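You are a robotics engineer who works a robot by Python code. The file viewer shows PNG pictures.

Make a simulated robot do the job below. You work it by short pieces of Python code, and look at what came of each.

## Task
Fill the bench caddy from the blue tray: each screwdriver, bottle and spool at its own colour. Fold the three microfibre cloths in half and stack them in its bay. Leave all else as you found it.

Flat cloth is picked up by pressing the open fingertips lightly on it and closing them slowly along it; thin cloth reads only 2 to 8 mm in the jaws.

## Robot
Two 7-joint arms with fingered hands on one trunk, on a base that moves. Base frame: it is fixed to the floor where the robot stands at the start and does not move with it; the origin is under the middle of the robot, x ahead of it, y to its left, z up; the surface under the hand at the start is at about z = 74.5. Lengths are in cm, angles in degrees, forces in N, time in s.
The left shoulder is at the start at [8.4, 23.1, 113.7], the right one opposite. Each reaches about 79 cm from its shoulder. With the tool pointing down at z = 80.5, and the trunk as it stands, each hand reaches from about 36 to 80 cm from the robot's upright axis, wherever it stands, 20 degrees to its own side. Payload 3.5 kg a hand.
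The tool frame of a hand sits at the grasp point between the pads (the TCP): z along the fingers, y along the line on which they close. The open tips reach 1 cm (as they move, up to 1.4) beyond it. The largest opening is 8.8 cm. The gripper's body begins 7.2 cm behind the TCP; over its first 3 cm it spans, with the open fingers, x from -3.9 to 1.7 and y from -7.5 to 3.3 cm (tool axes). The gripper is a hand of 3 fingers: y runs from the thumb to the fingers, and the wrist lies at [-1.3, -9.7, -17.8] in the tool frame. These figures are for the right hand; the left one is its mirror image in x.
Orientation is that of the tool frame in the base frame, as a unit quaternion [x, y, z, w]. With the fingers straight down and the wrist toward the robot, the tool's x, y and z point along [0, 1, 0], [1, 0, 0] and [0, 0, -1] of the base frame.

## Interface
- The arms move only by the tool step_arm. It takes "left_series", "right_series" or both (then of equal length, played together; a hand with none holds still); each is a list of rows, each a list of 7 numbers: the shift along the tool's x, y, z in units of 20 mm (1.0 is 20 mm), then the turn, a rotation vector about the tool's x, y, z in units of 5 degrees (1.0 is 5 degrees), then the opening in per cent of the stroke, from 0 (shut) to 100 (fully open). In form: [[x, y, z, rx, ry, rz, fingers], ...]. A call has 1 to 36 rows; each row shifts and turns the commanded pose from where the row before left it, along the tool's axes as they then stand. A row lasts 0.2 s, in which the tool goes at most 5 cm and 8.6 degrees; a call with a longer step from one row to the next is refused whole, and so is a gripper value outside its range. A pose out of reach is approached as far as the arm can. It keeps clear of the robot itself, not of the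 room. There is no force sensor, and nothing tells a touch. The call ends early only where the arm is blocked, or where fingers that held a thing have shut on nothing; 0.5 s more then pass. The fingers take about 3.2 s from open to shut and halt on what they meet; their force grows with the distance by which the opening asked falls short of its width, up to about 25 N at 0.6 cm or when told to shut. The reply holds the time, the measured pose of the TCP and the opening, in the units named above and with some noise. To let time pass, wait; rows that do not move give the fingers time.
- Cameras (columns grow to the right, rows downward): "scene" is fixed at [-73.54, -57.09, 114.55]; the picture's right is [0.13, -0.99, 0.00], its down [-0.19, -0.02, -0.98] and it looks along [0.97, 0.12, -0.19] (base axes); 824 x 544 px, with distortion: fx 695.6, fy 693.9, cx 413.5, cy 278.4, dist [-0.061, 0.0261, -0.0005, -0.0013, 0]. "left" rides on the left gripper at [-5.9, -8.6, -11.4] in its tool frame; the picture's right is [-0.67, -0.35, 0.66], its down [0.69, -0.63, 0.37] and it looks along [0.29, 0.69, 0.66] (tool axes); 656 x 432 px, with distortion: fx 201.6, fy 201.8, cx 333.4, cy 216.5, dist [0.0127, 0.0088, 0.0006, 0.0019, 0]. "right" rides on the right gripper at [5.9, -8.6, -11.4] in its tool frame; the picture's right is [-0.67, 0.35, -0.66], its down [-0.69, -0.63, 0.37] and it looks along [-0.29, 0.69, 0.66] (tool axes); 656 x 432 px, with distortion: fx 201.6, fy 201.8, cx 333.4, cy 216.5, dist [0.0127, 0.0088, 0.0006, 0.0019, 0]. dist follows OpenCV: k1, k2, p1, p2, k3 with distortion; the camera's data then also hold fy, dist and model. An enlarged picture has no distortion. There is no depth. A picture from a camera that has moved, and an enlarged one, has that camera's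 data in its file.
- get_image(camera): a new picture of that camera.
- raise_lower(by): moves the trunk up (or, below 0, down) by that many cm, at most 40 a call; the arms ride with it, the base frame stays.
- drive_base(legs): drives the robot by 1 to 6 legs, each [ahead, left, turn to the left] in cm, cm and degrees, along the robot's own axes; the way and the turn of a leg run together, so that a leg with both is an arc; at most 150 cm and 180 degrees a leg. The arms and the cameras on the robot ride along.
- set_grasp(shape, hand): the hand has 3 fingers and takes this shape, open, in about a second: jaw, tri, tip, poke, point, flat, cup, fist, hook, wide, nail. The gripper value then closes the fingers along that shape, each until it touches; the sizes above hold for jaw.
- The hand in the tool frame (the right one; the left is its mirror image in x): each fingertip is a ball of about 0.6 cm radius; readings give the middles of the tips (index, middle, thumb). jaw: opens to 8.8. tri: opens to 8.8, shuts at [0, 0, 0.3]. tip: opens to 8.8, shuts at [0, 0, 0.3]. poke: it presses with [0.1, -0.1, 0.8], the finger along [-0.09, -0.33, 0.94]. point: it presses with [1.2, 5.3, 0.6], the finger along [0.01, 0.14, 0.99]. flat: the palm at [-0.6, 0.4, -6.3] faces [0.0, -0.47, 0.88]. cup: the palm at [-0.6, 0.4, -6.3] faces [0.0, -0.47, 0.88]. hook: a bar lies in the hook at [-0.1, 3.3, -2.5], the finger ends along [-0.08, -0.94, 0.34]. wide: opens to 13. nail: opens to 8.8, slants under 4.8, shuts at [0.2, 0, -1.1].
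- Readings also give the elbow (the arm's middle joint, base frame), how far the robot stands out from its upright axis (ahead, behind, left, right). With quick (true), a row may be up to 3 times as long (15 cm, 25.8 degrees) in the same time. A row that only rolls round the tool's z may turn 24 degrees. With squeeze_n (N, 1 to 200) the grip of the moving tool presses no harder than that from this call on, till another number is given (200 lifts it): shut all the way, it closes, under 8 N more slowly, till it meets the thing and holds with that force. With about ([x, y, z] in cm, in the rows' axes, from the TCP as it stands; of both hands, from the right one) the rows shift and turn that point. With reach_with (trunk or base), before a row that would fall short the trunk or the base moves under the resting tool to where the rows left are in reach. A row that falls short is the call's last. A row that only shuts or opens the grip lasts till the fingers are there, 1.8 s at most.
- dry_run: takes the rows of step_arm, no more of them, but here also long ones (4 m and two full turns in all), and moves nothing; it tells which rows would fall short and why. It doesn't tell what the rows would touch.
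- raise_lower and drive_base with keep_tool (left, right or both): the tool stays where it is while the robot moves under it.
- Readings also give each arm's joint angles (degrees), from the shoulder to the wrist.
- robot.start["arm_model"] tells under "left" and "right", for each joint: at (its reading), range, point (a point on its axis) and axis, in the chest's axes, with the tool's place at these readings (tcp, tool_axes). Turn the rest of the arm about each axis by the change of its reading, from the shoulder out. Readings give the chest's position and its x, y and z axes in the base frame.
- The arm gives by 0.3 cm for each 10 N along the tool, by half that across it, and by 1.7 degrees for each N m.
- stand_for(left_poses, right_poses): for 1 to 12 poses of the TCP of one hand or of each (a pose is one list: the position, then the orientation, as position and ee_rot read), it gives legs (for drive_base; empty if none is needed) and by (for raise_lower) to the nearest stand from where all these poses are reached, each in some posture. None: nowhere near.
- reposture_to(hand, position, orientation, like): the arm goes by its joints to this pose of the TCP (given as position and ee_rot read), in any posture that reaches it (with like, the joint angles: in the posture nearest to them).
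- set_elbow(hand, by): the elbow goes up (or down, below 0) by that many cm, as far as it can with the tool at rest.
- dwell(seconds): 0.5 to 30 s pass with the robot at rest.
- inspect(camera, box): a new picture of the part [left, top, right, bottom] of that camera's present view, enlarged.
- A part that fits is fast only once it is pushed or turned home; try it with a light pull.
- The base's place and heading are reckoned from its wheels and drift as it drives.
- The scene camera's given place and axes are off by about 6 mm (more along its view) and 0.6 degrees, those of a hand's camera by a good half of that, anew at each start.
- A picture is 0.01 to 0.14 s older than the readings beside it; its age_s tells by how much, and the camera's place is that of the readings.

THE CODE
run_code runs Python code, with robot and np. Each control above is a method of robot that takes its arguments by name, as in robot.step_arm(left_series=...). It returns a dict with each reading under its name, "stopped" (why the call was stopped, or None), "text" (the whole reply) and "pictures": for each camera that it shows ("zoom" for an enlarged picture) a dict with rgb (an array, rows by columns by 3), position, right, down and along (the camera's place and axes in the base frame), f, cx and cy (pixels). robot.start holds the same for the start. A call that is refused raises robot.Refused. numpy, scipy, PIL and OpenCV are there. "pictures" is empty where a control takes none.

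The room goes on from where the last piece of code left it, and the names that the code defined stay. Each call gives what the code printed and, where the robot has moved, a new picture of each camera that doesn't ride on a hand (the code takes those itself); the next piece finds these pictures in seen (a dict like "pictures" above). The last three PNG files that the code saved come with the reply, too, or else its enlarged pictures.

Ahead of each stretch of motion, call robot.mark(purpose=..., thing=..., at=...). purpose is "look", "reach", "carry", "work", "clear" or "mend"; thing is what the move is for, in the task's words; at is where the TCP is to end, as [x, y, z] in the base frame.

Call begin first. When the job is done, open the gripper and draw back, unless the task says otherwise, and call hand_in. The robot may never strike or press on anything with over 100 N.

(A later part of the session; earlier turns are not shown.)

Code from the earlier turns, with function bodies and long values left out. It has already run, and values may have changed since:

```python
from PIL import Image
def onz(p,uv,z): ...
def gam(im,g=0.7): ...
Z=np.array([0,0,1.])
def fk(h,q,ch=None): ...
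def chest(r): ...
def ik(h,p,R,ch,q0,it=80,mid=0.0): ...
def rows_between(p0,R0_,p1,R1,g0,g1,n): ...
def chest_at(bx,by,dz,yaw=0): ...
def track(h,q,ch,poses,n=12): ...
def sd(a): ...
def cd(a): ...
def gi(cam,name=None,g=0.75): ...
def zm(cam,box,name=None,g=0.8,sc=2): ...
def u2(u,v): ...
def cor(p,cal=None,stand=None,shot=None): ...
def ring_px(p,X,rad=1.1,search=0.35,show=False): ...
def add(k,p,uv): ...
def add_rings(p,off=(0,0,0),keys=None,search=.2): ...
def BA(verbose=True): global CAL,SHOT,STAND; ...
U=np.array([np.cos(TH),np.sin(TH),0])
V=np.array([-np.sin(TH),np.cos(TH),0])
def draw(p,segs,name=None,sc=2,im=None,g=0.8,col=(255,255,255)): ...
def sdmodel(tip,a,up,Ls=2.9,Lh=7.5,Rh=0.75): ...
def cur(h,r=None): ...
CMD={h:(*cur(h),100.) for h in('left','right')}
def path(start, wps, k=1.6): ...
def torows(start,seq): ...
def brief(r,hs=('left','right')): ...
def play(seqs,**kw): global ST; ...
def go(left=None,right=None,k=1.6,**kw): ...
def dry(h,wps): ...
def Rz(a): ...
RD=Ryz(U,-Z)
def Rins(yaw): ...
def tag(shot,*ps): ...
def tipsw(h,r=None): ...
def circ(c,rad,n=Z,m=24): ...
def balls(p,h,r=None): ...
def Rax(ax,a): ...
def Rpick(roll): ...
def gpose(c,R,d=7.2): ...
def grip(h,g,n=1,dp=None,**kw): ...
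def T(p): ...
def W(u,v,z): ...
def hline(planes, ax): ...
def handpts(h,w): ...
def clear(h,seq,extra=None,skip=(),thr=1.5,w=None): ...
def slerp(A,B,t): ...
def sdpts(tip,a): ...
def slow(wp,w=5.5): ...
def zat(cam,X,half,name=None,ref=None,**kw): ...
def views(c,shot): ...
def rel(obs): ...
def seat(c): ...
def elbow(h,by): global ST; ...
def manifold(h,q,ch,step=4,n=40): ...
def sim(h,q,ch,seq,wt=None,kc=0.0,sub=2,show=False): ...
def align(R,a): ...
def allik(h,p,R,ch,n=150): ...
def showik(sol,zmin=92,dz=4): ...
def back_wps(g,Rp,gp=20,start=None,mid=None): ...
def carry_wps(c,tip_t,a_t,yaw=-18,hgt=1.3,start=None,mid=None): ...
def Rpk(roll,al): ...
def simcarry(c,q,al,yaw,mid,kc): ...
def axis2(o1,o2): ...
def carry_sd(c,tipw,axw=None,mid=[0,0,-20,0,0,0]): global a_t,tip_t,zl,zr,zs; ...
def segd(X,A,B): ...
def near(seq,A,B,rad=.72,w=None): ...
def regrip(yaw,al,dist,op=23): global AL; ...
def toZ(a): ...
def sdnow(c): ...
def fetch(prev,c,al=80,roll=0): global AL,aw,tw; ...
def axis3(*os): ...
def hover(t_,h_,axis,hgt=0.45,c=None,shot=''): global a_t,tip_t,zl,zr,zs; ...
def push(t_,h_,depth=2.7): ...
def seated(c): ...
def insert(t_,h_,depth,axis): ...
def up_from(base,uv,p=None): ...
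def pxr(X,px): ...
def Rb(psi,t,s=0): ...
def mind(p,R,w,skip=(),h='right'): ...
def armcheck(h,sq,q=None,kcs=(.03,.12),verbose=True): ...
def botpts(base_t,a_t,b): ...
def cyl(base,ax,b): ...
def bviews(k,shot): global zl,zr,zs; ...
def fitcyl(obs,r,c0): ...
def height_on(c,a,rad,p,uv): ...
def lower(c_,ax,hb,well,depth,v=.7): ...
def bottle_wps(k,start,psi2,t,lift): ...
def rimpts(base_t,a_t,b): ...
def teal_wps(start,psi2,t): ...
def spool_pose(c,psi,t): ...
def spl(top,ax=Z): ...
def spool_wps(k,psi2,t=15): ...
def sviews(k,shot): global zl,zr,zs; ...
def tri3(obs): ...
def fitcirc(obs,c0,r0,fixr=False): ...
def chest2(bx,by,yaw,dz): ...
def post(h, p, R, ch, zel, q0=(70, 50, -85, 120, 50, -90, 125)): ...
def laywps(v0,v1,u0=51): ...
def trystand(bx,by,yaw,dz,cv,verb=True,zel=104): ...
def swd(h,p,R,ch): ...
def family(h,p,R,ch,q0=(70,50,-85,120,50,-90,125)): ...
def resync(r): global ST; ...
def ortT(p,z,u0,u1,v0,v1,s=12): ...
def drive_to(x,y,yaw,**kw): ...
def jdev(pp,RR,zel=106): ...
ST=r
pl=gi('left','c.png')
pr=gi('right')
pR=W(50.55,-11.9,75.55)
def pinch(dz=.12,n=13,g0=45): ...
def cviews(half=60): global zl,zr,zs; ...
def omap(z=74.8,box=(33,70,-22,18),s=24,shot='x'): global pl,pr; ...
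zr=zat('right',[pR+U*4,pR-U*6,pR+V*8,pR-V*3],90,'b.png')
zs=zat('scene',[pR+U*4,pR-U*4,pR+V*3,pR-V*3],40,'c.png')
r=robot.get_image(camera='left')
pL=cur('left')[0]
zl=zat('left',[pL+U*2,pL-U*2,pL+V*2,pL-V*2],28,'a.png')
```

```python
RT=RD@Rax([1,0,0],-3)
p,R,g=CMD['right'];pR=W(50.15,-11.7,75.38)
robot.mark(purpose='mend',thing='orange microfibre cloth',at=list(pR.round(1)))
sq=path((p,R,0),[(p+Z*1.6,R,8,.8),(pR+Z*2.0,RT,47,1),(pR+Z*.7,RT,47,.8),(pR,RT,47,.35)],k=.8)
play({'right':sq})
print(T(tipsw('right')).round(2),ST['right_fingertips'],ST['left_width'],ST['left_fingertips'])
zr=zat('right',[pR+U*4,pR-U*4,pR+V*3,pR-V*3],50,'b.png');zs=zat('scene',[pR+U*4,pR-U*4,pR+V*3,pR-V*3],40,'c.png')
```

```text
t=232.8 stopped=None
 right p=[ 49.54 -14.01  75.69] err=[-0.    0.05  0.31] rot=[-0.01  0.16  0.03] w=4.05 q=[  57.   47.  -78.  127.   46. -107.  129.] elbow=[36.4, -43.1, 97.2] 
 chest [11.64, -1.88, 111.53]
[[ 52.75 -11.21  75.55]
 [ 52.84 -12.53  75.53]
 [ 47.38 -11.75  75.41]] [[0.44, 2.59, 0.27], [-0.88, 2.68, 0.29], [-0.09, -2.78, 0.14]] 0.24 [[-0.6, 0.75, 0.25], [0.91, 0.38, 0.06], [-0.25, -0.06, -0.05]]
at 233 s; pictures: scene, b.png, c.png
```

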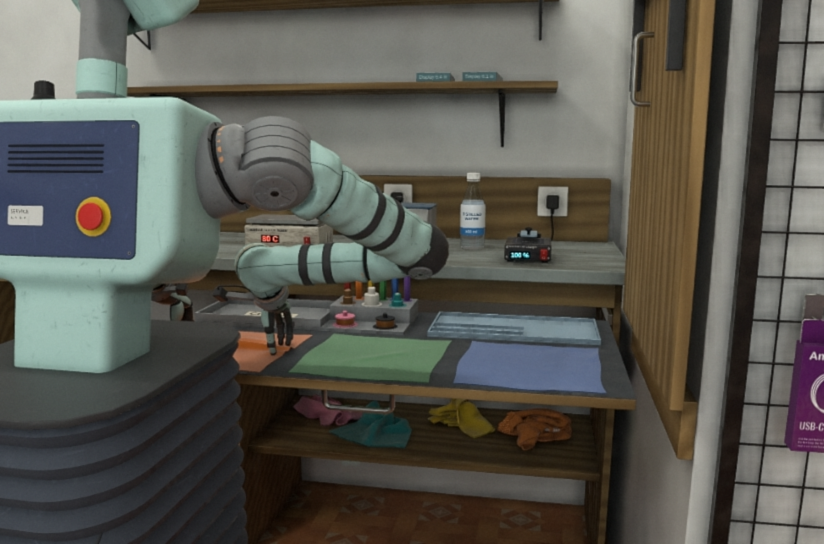

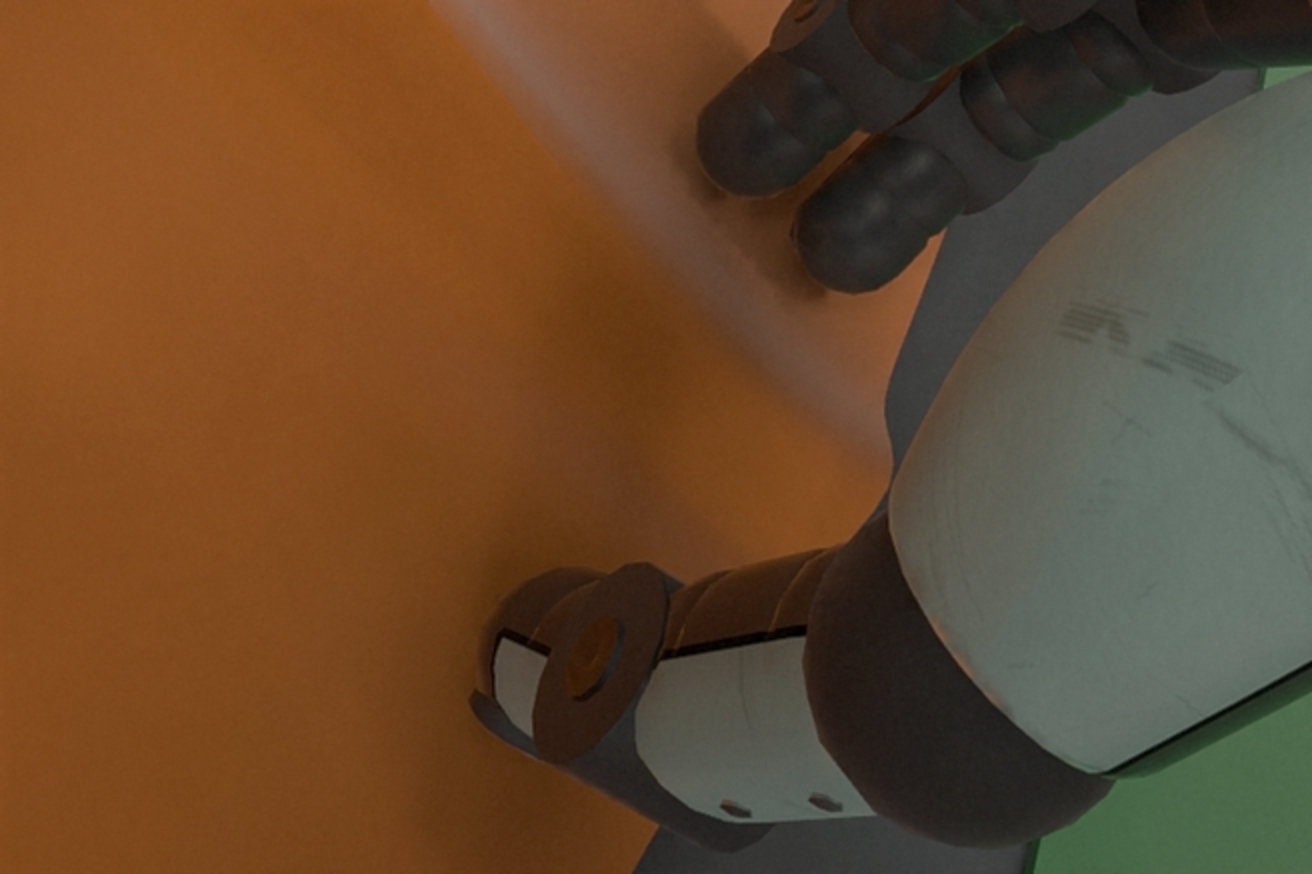

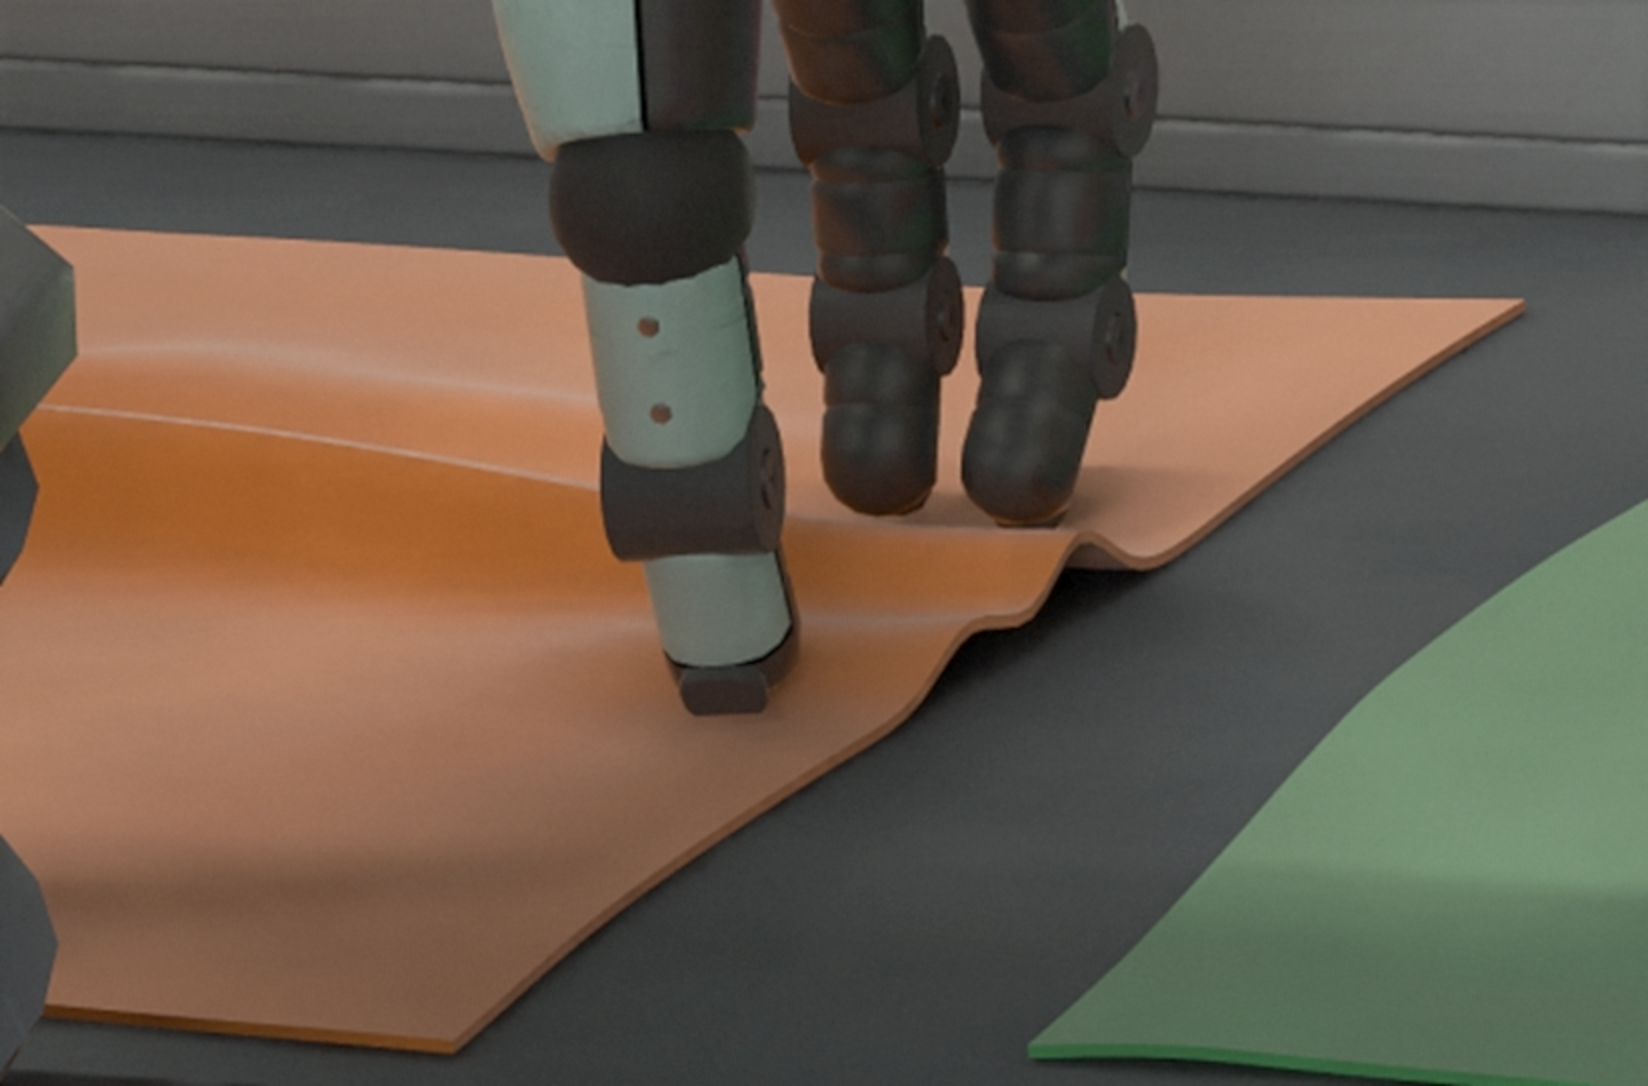

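```python
RT=RD@Rax([1,0,0],-1.0)
pR=W(50.15,-11.7,75.42)
play({'right':[(pR,RT,47),(pR,RT,42),(pR,RT,37),(pR,RT,32),(pR,RT,27)]},squeeze_n=8)
print(T(tipsw('right')).round(2),ST['right_fingertips'],ST['left_width'],ST['left_fingertips'])
zr=zat('right',[pR+U*4,pR-U*4,pR+V*3,pR-V*3],50,'b.png');zs=zat('scene',[pR+U*4,pR-U*4,pR+V*3,pR-V*3],40,'c.png')
```

```text
t=234.6 stopped=None
 right p=[ 49.56 -13.96  75.48] err=[0.02 0.1  0.06] rot=[ 0.34 -0.14  0.04] w=2.23 q=[  57.   47.  -78.  127.   48. -106.  128.] elbow=[36.5, -43.2, 97.4] 
 chest [11.7, -1.9, 111.51]
[[ 51.4  -11.11  75.22]
 [ 51.83 -12.49  75.36]
 [ 49.15 -11.55  75.32]] [[0.49, 1.23, 0.29], [-0.89, 1.66, 0.15], [0.05, -1.02, 0.14]] 0.24 [[-0.6, 0.75, 0.25], [0.91, 0.38, 0.06], [-0.23, -0.24, 0.07]]
at 235 s; pictures: scene, b.png, c.png
```

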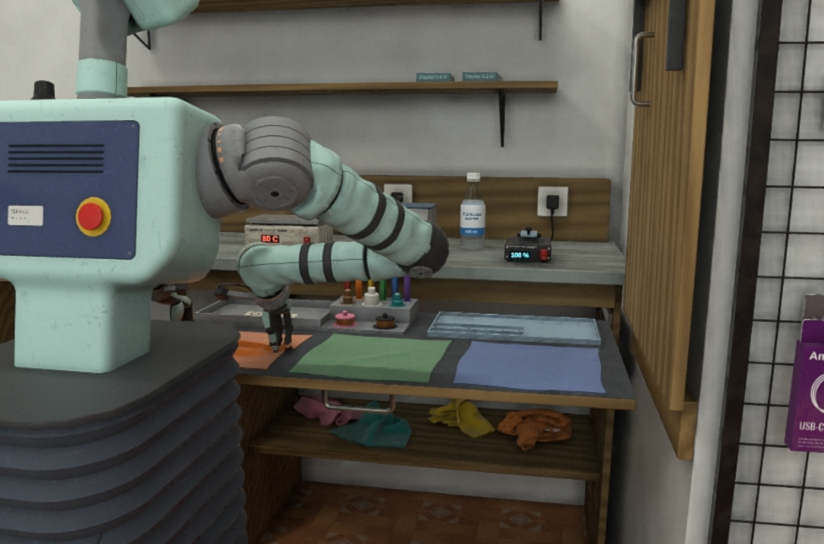

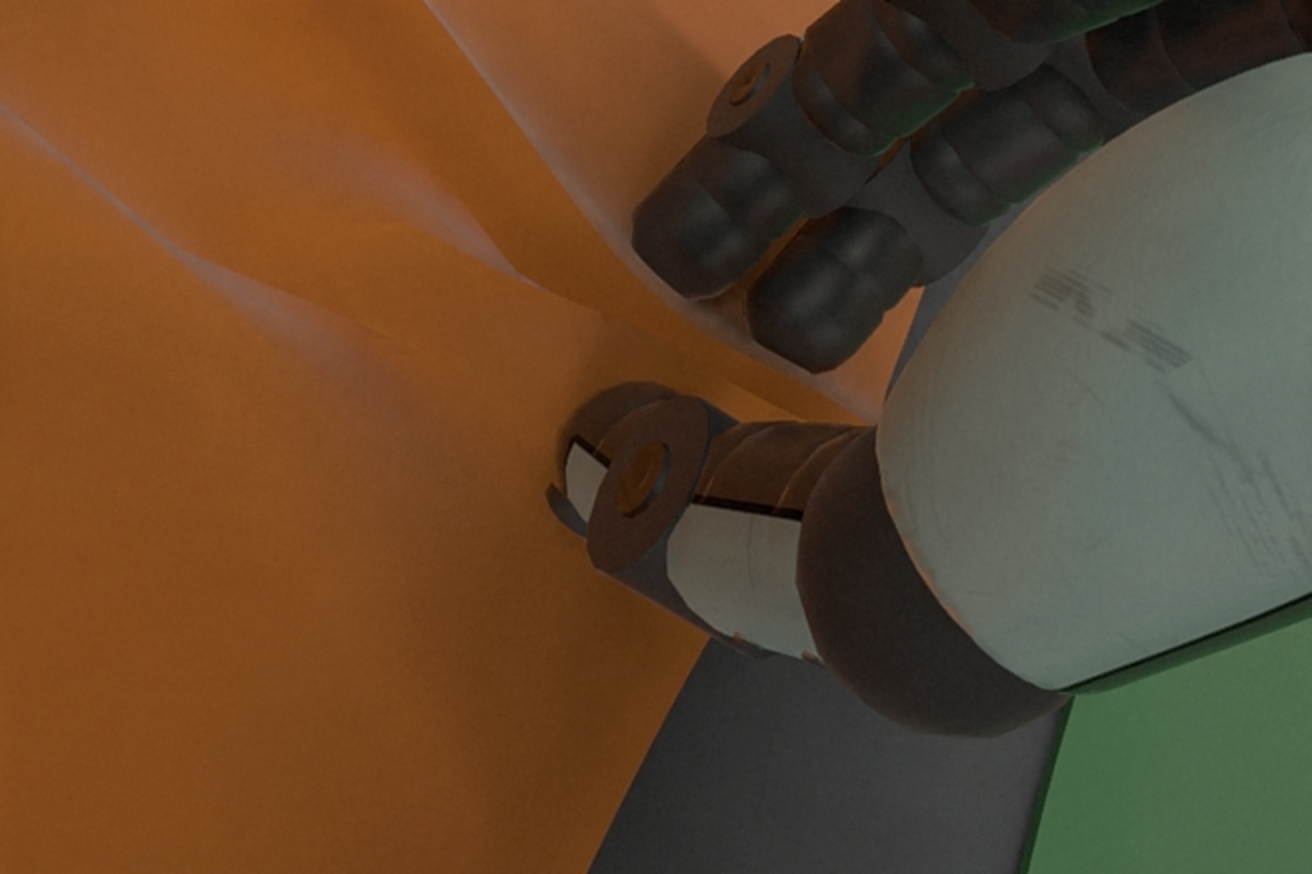

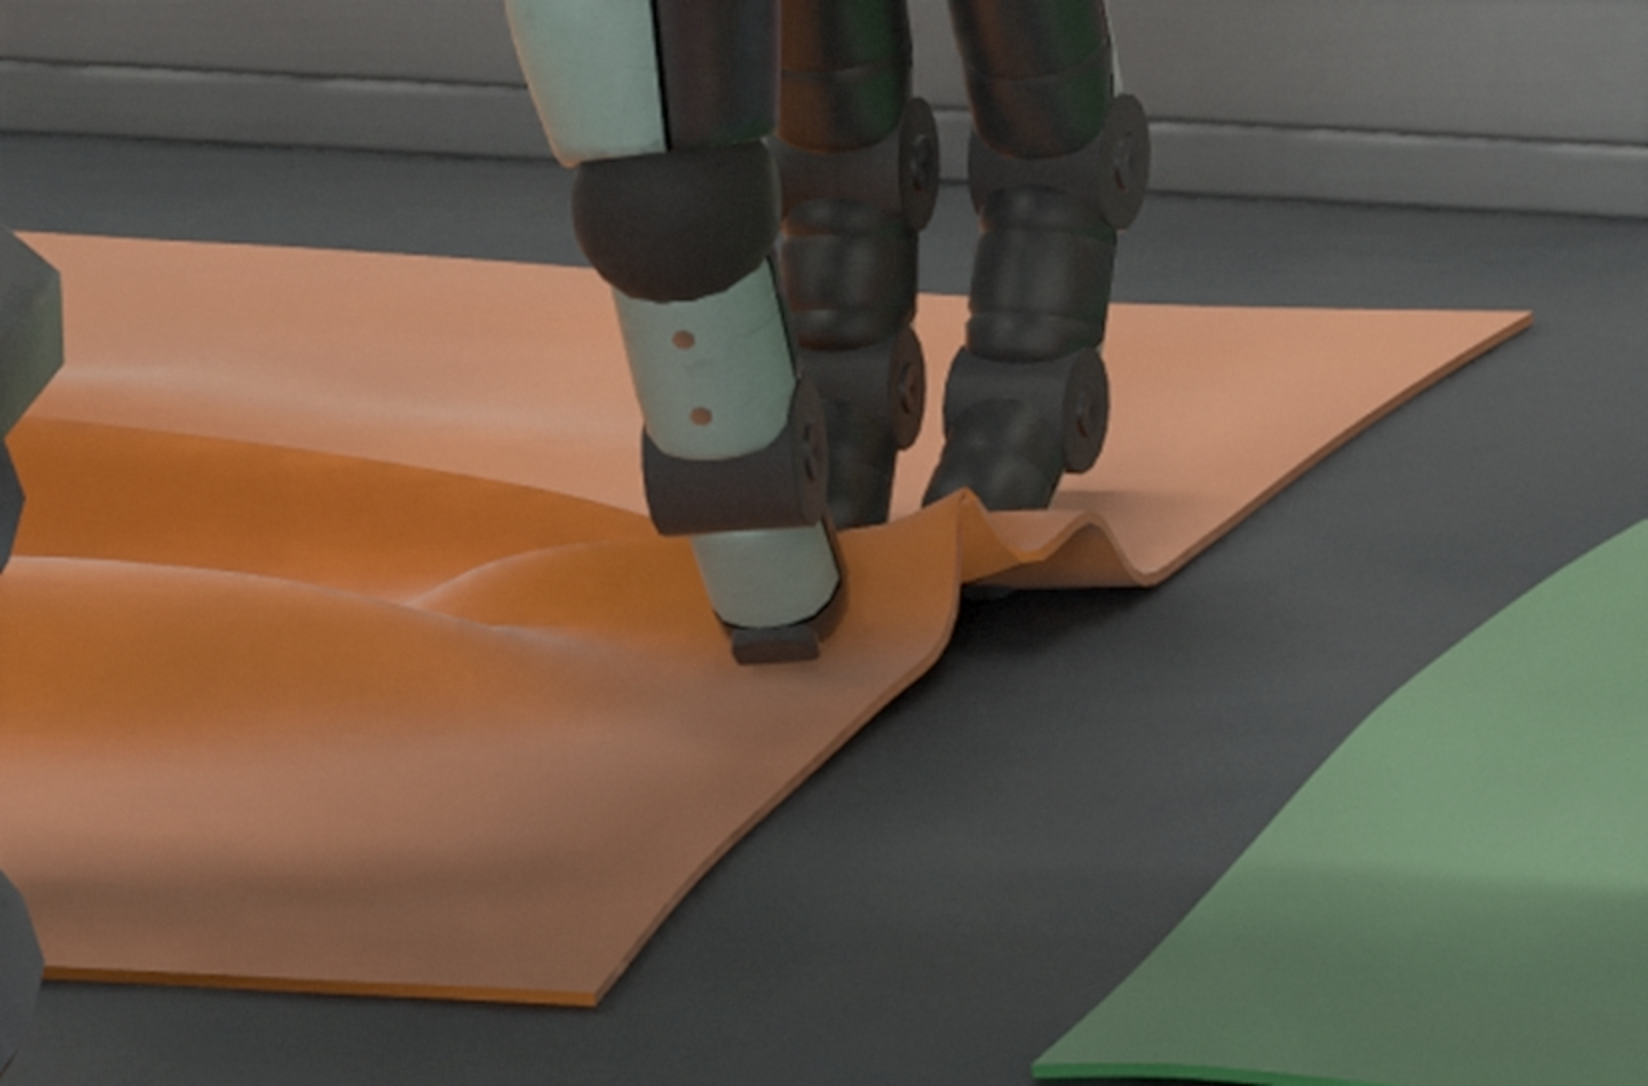

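```python
RT=RD.copy()
play({'right':[(pR,RT,21),(pR,RT,15),(pR,RT,0)]},squeeze_n=8)
print(T(tipsw('right')).round(2),ST['right_fingertips'],ST['left_width'],ST['left_fingertips'])
zr=zat('right',[pR+U*4,pR-U*4,pR+V*3,pR-V*3],50,'b.png');zs=zat('scene',[pR+U*4,pR-U*4,pR+V*3,pR-V*3],40,'c.png')
```

```text
t=236.0 stopped=None
 right p=[ 49.57 -13.98  75.48] err=[0.03 0.08 0.06] rot=[ 0.08 -0.24 -0.05] w=1.55 q=[  57.   47.  -78.  126.   50. -106.  128.] elbow=[36.6, -43.1, 97.5] 
 chest [11.7, -1.9, 111.51]
[[ 51.03 -11.17  75.25]
 [ 51.44 -12.47  75.29]
 [ 49.53 -11.48  75.47]] [[0.45, 0.85, 0.23], [-0.85, 1.26, 0.19], [0.14, -0.65, 0.01]] 0.22 [[-0.6, 0.75, 0.25], [0.9, 0.37, 0.09], [-0.14, -0.1, 0.06]]
at 236 s; pictures: scene, b.png, c.png
```

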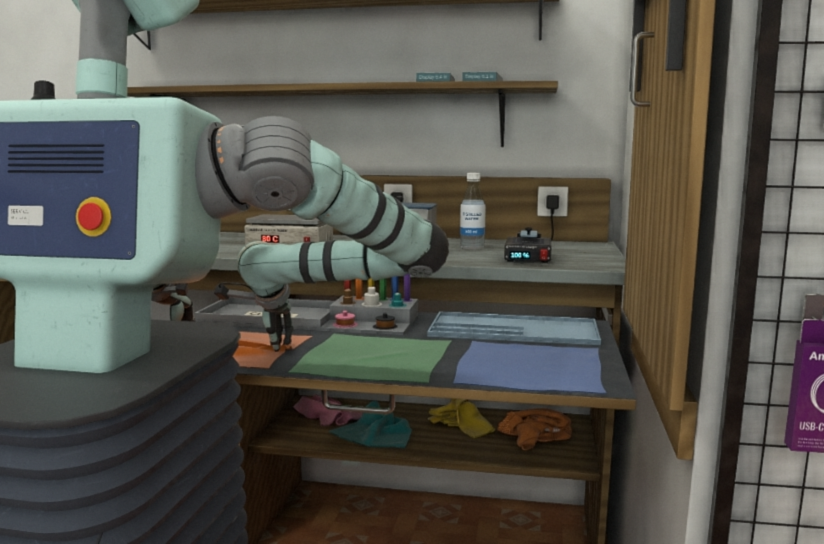

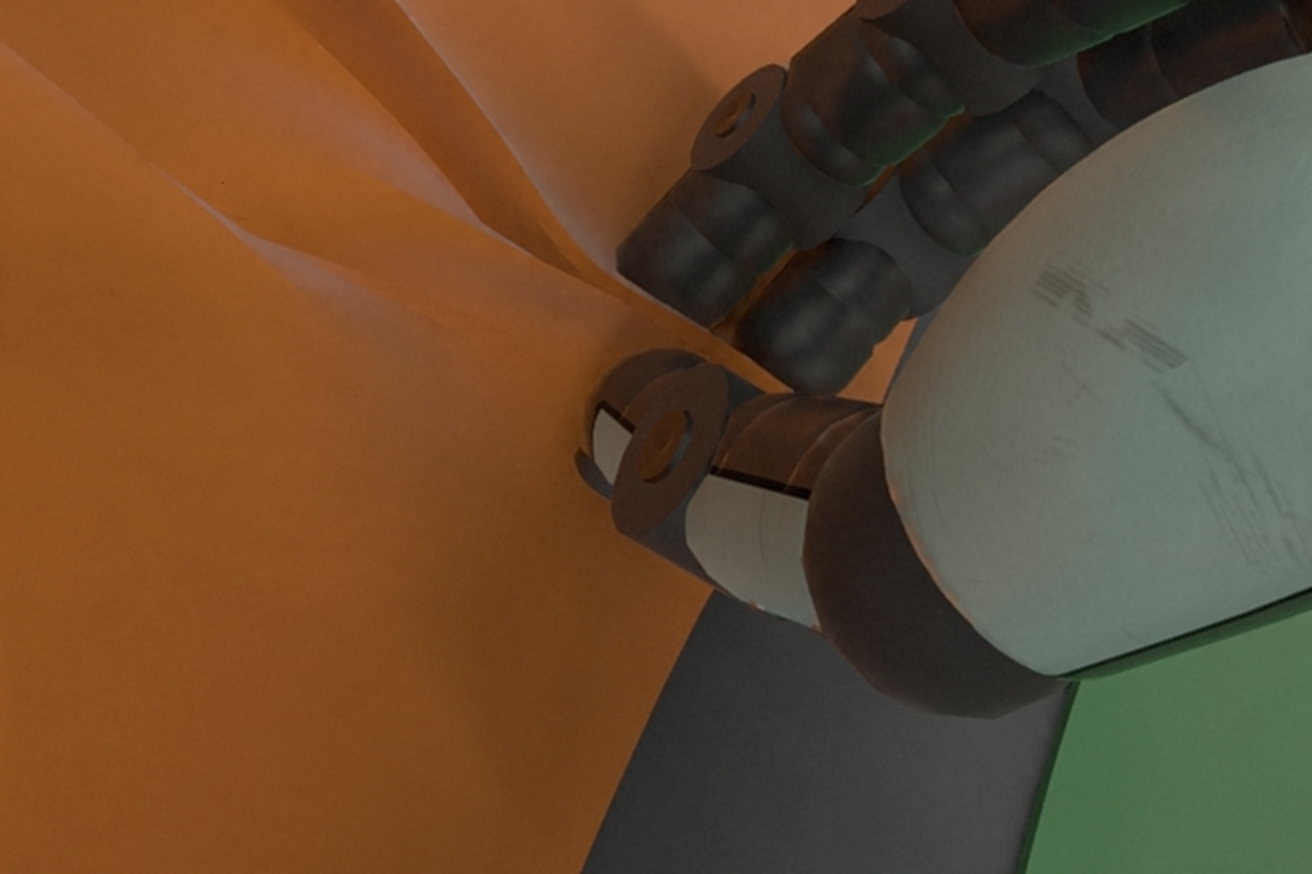

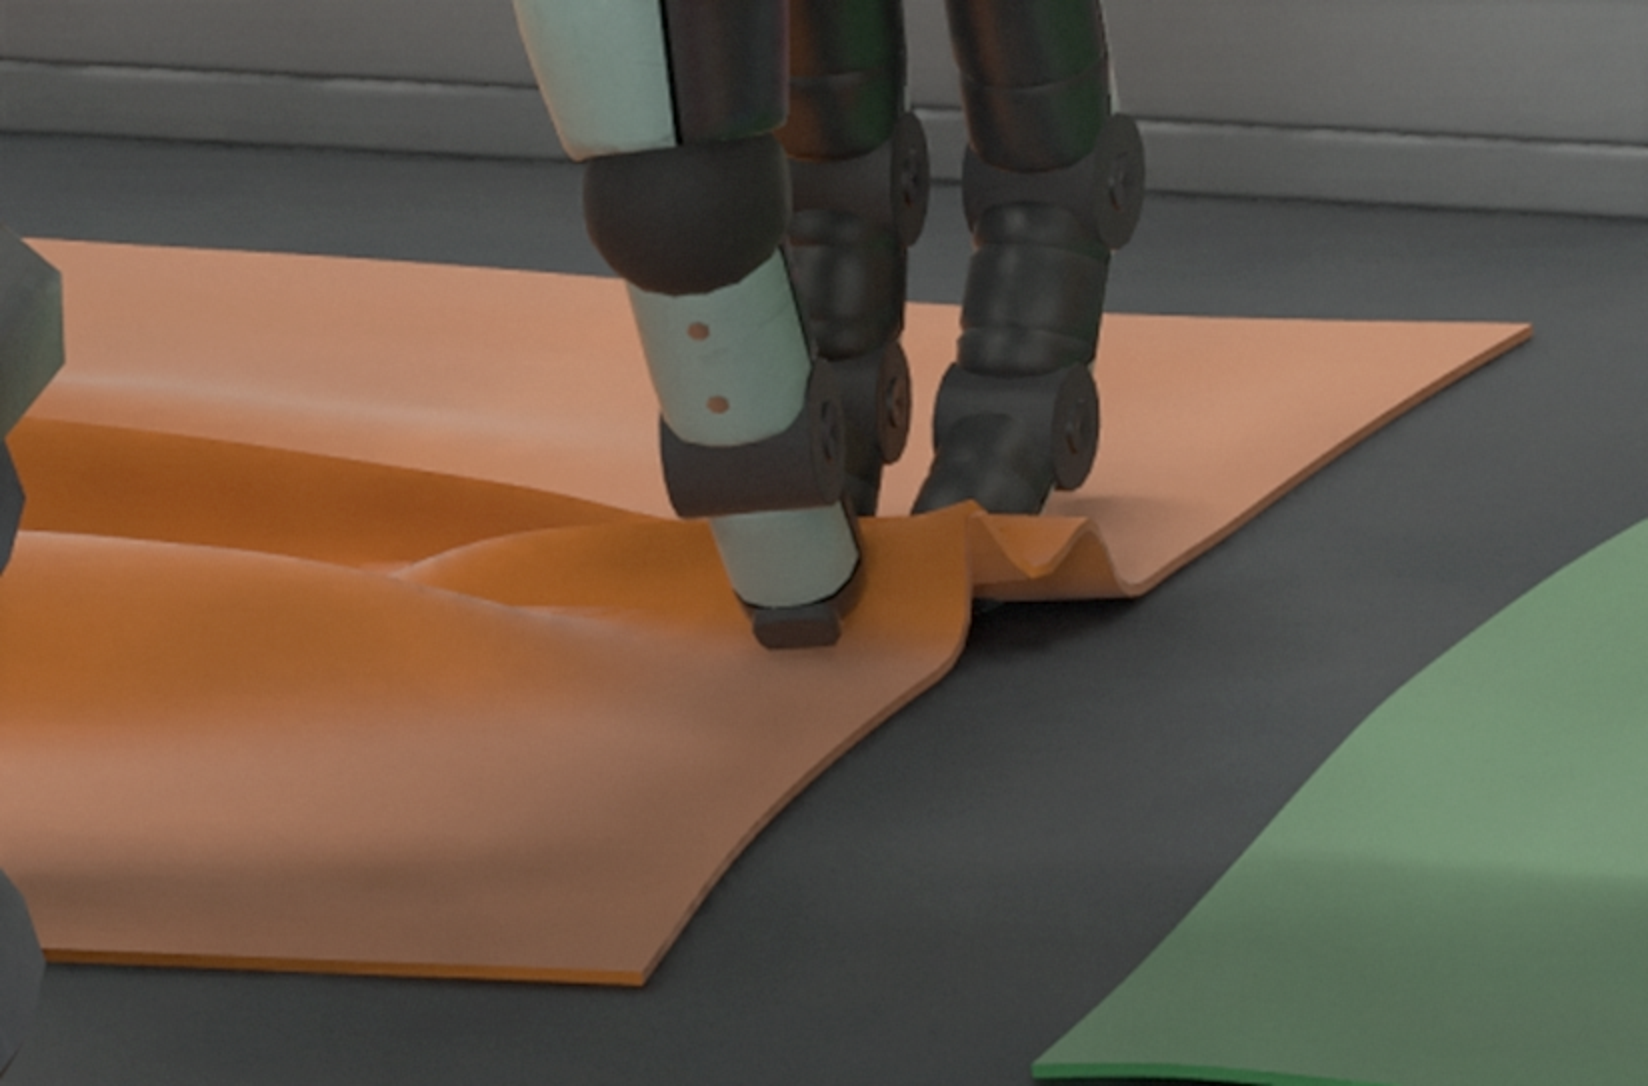

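```python
pL=CMD['left'][0];pR=CMD['right'][0]
robot.mark(purpose='work',thing='orange microfibre cloth',at=list(W(54,-11.2,89).round(1)))
sl=path(CMD['left'],[(pL+Z*2,RD,0,.6),(W(52,9.4,83),RD,0,1.3),(W(54,9.8,89),RD,0,1.3)],k=1.2)
sr=path(CMD['right'],[(pR+Z*2,RD,0,.6),(W(51.5,-11.55,83),RD,0,1.3),(W(54,-11.2,89),RD,0,1.3)],k=1.2)
print(len(sl),len(sr))
play({'left':sl,'right':sr},squeeze_n=10)
print(ST['right_fingertips'],ST['left_fingertips'])
zs=zat('scene',[W(54,-15,75),W(54,13,92),W(54,13,75),W(54,-15,92)],60,'c.png')
pl=gi('left','a.png');pr=gi('right','b.png')
```

```text
15 15
t=239.5 stopped=None
 left p=[54.41  7.25 89.01] err=[0.01 0.01 0.01] rot=[ 0.    0.   -0.05] w=0.05 q=[  82.   57.  -75.  132.   77. -106.  128.] elbow=[44.0, 37.6, 110.1]
 right p=[ 53.43 -13.72  88.97] err=[ 0.02  0.02 -0.03] rot=[ 0.08 -0.24 -0.05] w=0.65 q=[  74.   52.  -66.  131.   79. -115.  128.] elbow=[40.4, -43.09, 105.9] 
 chest [11.76, -1.9, 111.51]
[[0.47, 0.84, 0.32], [-0.89, 0.84, 0.29], [0.03, -0.56, 0.11]] [[-0.62, 0.8, 0.3], [0.9, 0.37, 0.09], [-0.27, -0.21, 0.13]]
at 240 s; pictures: scene, c.png, a.png, b.png
```

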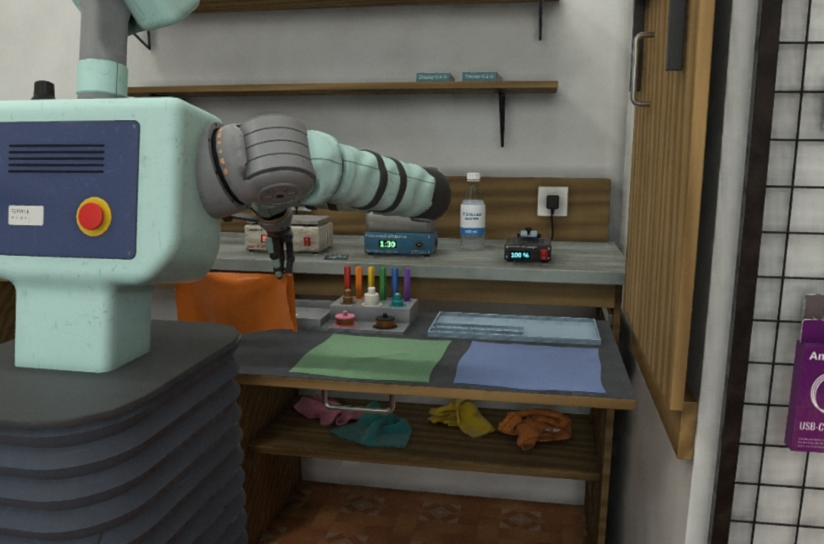

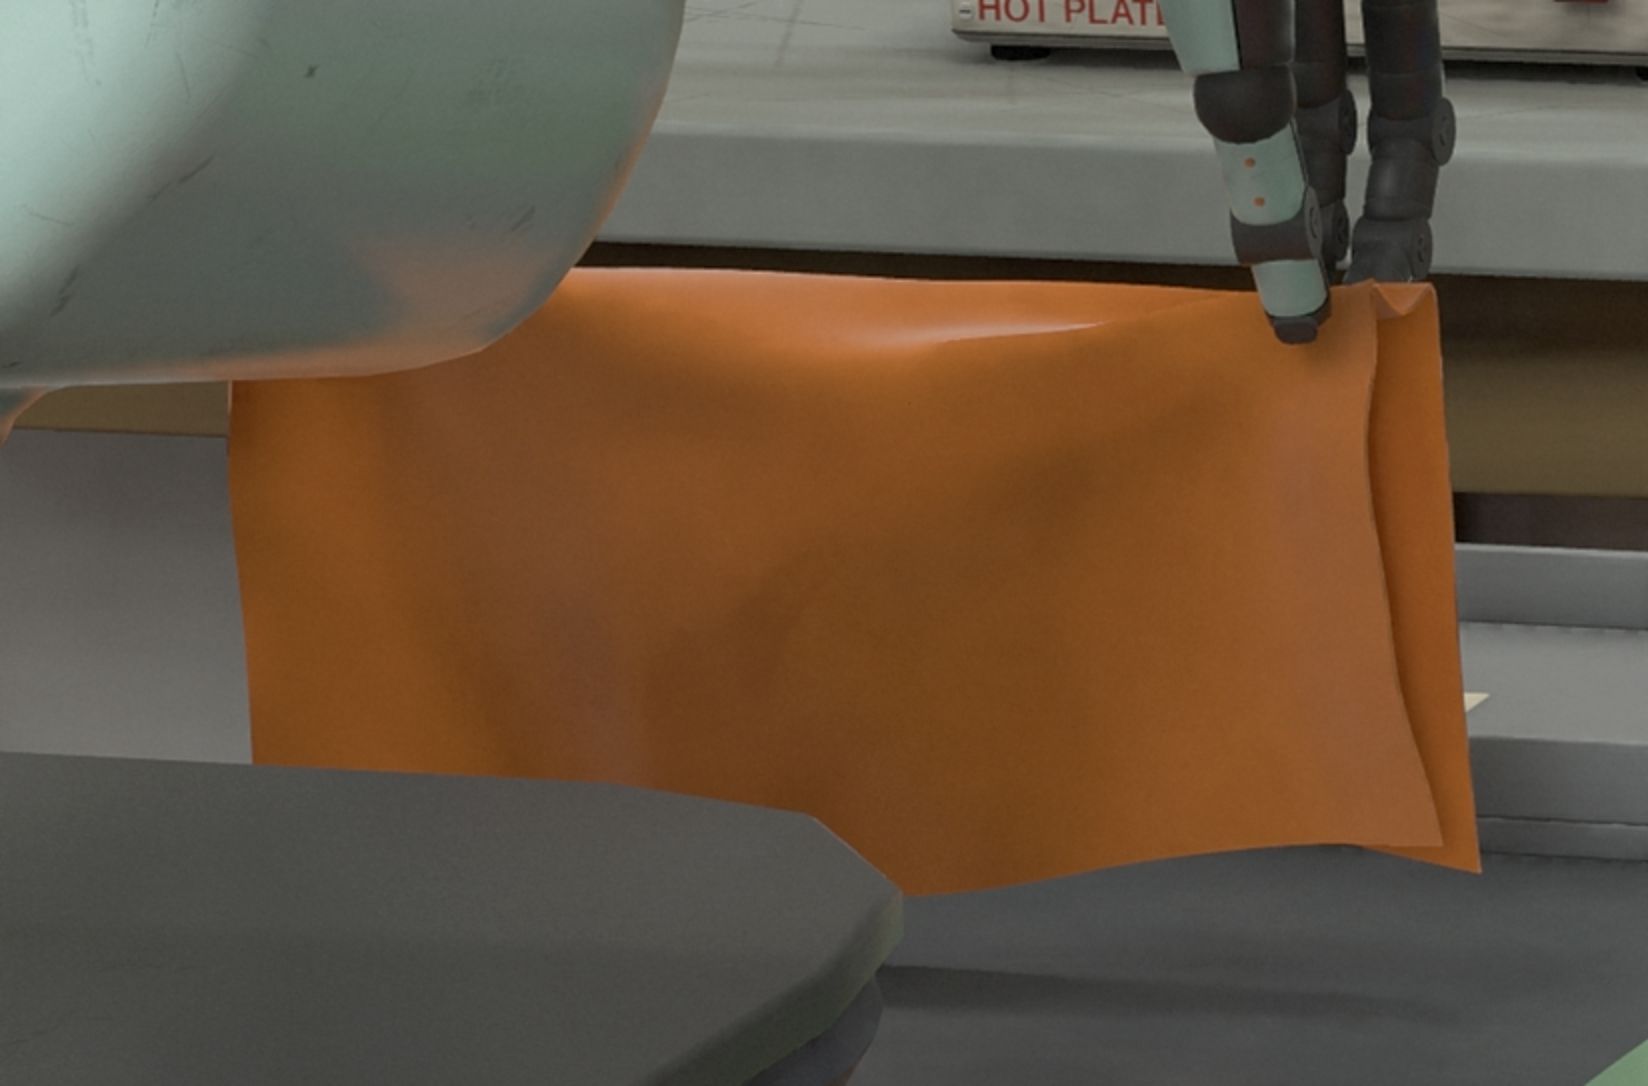

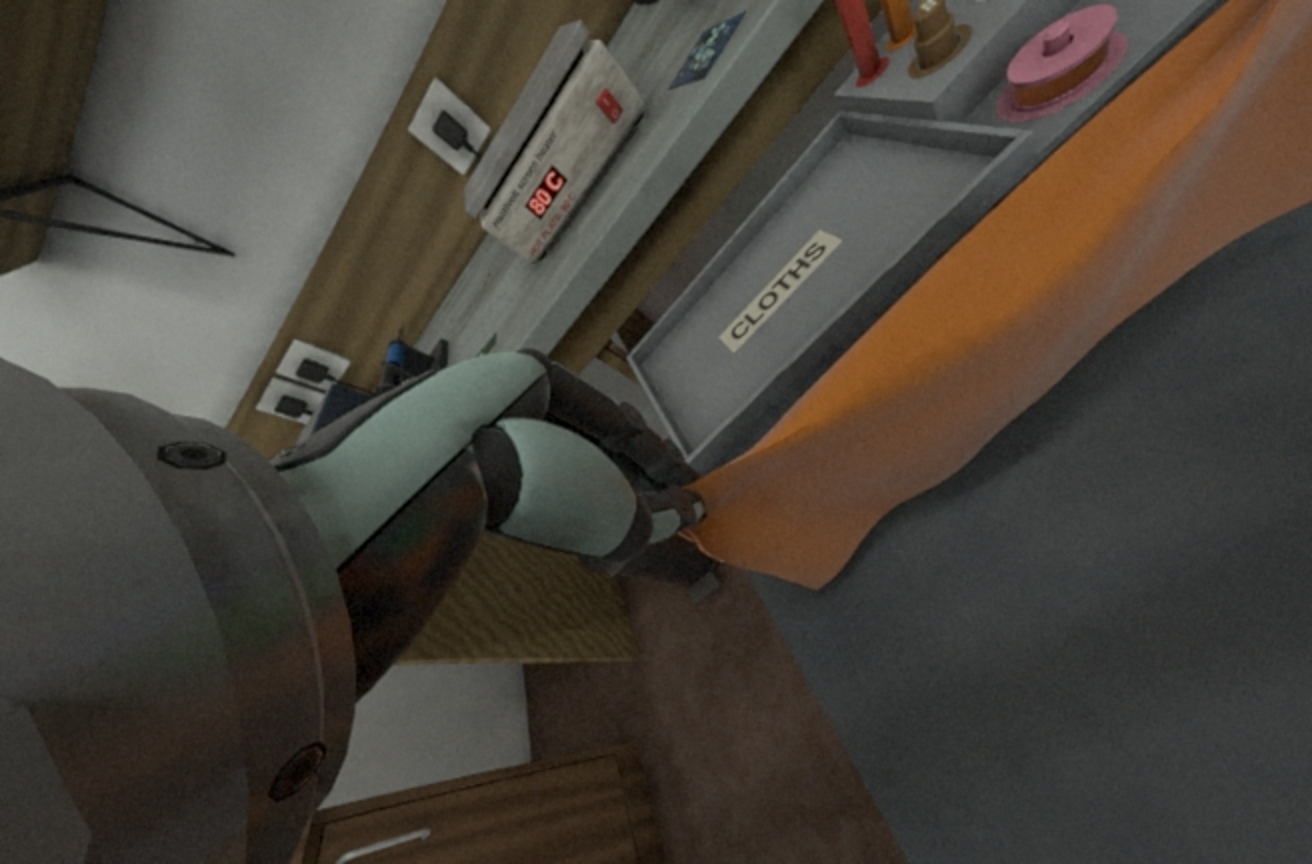

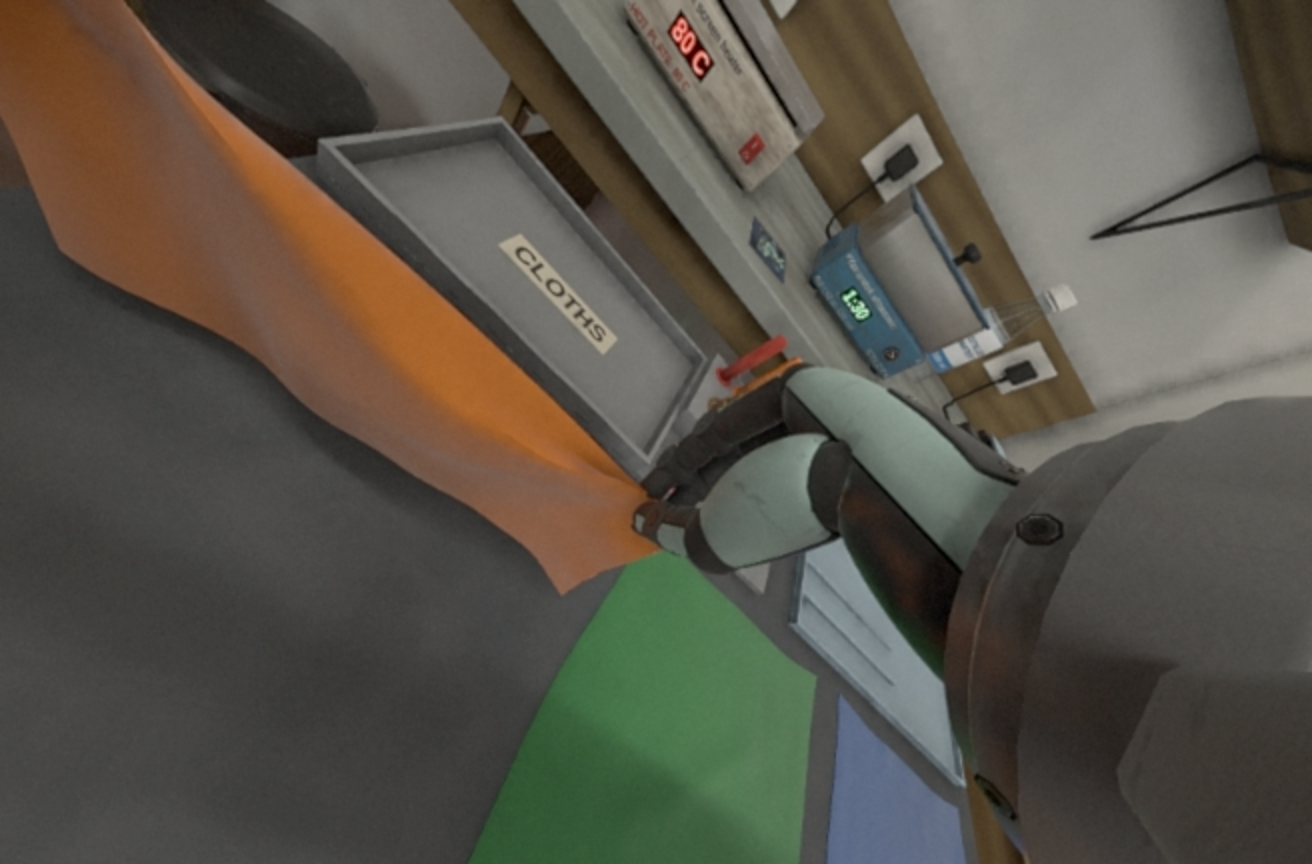

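```python
pl['cam']='left';pr['cam']='right';tag('Lh',pl);tag('Rh',pr);tag('S',zs)
print('near-left',T(tri3([(pl,(820,590)),(pr,(62,250))])))
print('near-right',T(tri3([(zs,(1442,846)),(pr,(563,595))])))
def lay(vl,vr,ue=78.9,ze=77.3):
    return {h:[(W(62,v,88.0),RD,0,2),(W(68.5,v,86.2),RD,0,1.6),(W(74,v,82.5),RD,0,1.3),(W(ue-.8,v,ze+1.5),RD,0,1.1),(W(ue,v,ze),RD,0,.8)] for h,v in(('left',vl),('right',vr))}
w=lay(9.9,-11.1)
for h in w:
    sq=path(CMD[h],w[h]);clear(h,sq,thr=2.5,w=.3);armcheck(h,sq,kcs=(.03,));print(mind(sq[-1][0]-U*.3,RD,2.2,h=h))
    dry(h,w[h])
```

```text
res [0.099, 0.099]
near-left [52.56 10.39 77.5 ]
res [0.076, 0.076]
near-right [ 53.1  -13.86  78.4 ]
clear left 24 {'table': (1.7, 'idx', 23), 'bayB': (1.11, 'midD', 23), 'bayL': (1.95, 'mid', 23), 'plate': (1.05, 'idx', 23)}
  kc 0.03 q [ 77.  28. -69.  53.  62. -60.  69.] elb [ 47.  25. 102.] minz 102 minv 27 |q6|min 60 step 4 err 0.00
(0.6, 'bayB', 'midD')
left every row is in reach
left fingertips at the last pose, as now bent (base frame): [[80.1, 5.5, 76.9], [79.7, 7.0, 77.2], [79.1, 5.8, 77.2]]
clear right 24 {'table': (1.7, 'idx', 23), 'block': (2.4, 'midD', 21), 'bayB': (1.11, 'midD', 23), 'bayR': (2.45, 'mid', 23), 'plate': (1.05, 'idx', 23)}
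  kc 0.03 q [ 75.  25. -63.  52.  58. -63.  68.] elb [ 44. -30. 101.] minz 101 minv -41 |q6|min 63 step 4 err 0.00
(0.6, 'bayB', 'midD')
right every row is in reach
right fingertips at the last pose, as now bent (base frame): [[79.1, -14.4, 77.0], [79.1, -15.8, 77.0], [77.8, -14.7, 77.2]]
at 240 s; pictures: scene
```

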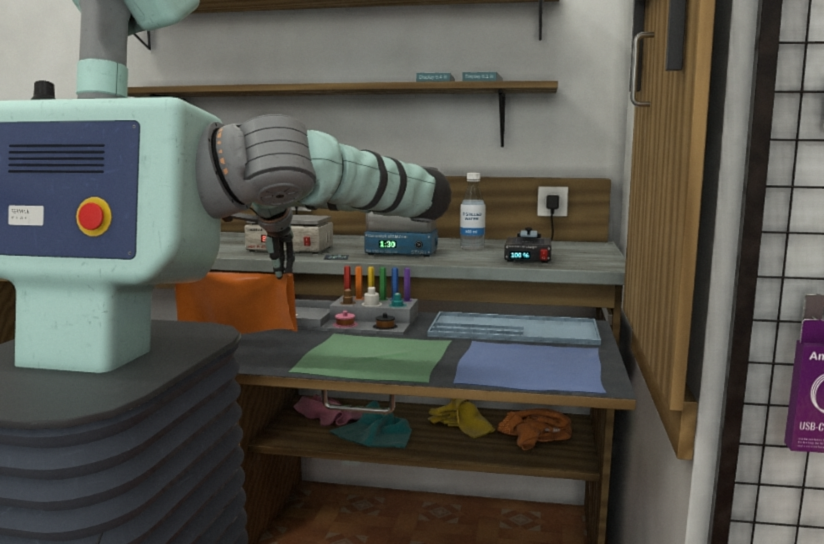

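```python
def lay(vl,vr,ue=79.3,ze=76.9):
    return {h:[(W(59,v,86.6),RD,0,1.6),(W(66,v,85.3),RD,0,1.6),(W(71,v,83.7),RD,0,1.4),(W(75.5,v,80.6),RD,0,1.2),(W(ue-.7,v,ze+1.0),RD,0,1.0),(W(ue,v,ze),RD,0,.7)] for h,v in(('left',vl),('right',vr))}
w=lay(10.4,-10.6)
robot.mark(purpose='carry',thing='orange microfibre cloth',at=list(w['right'][-1][0].round(1)))
go(left=w['left'],right=w['right'])
def bay(shot='x',z=75.6):
    global zs
    omap(z,(60,88,-19,17),22,shot)
    zs=zat('scene',[W(65,-15,75),W(65,14,75),W(83,14,80),W(83,-15,80)],60,'c.png');tag('S',zs)
    Image.fromarray(np.hstack([gam(pl['rgb'],.75),gam(pr['rgb'],.75)])).resize((1968,648),Image.BICUBIC).save('b.png')
bay()
```

```text
t=245.5 stopped=None
 left p=[79.79  6.6  76.92] err=[ 0.09 -0.04  0.02] rot=[ 0.    0.   -0.05] w=0.05 q=[ 78.  28. -72.  51.  64. -57.  68.] elbow=[47.2, 24.4, 102.7]
 right p=[ 78.81 -14.29  76.85] err=[ 0.1   0.04 -0.05] rot=[ 0.08 -0.08 -0.05] w=0.65 q=[ 76.  23. -64.  48.  59. -61.  68.] elbow=[44.4, -29.4, 101.2] 
 chest [11.89, -1.91, 111.49]
at 246 s; pictures: scene, a.png, c.png, b.png
```

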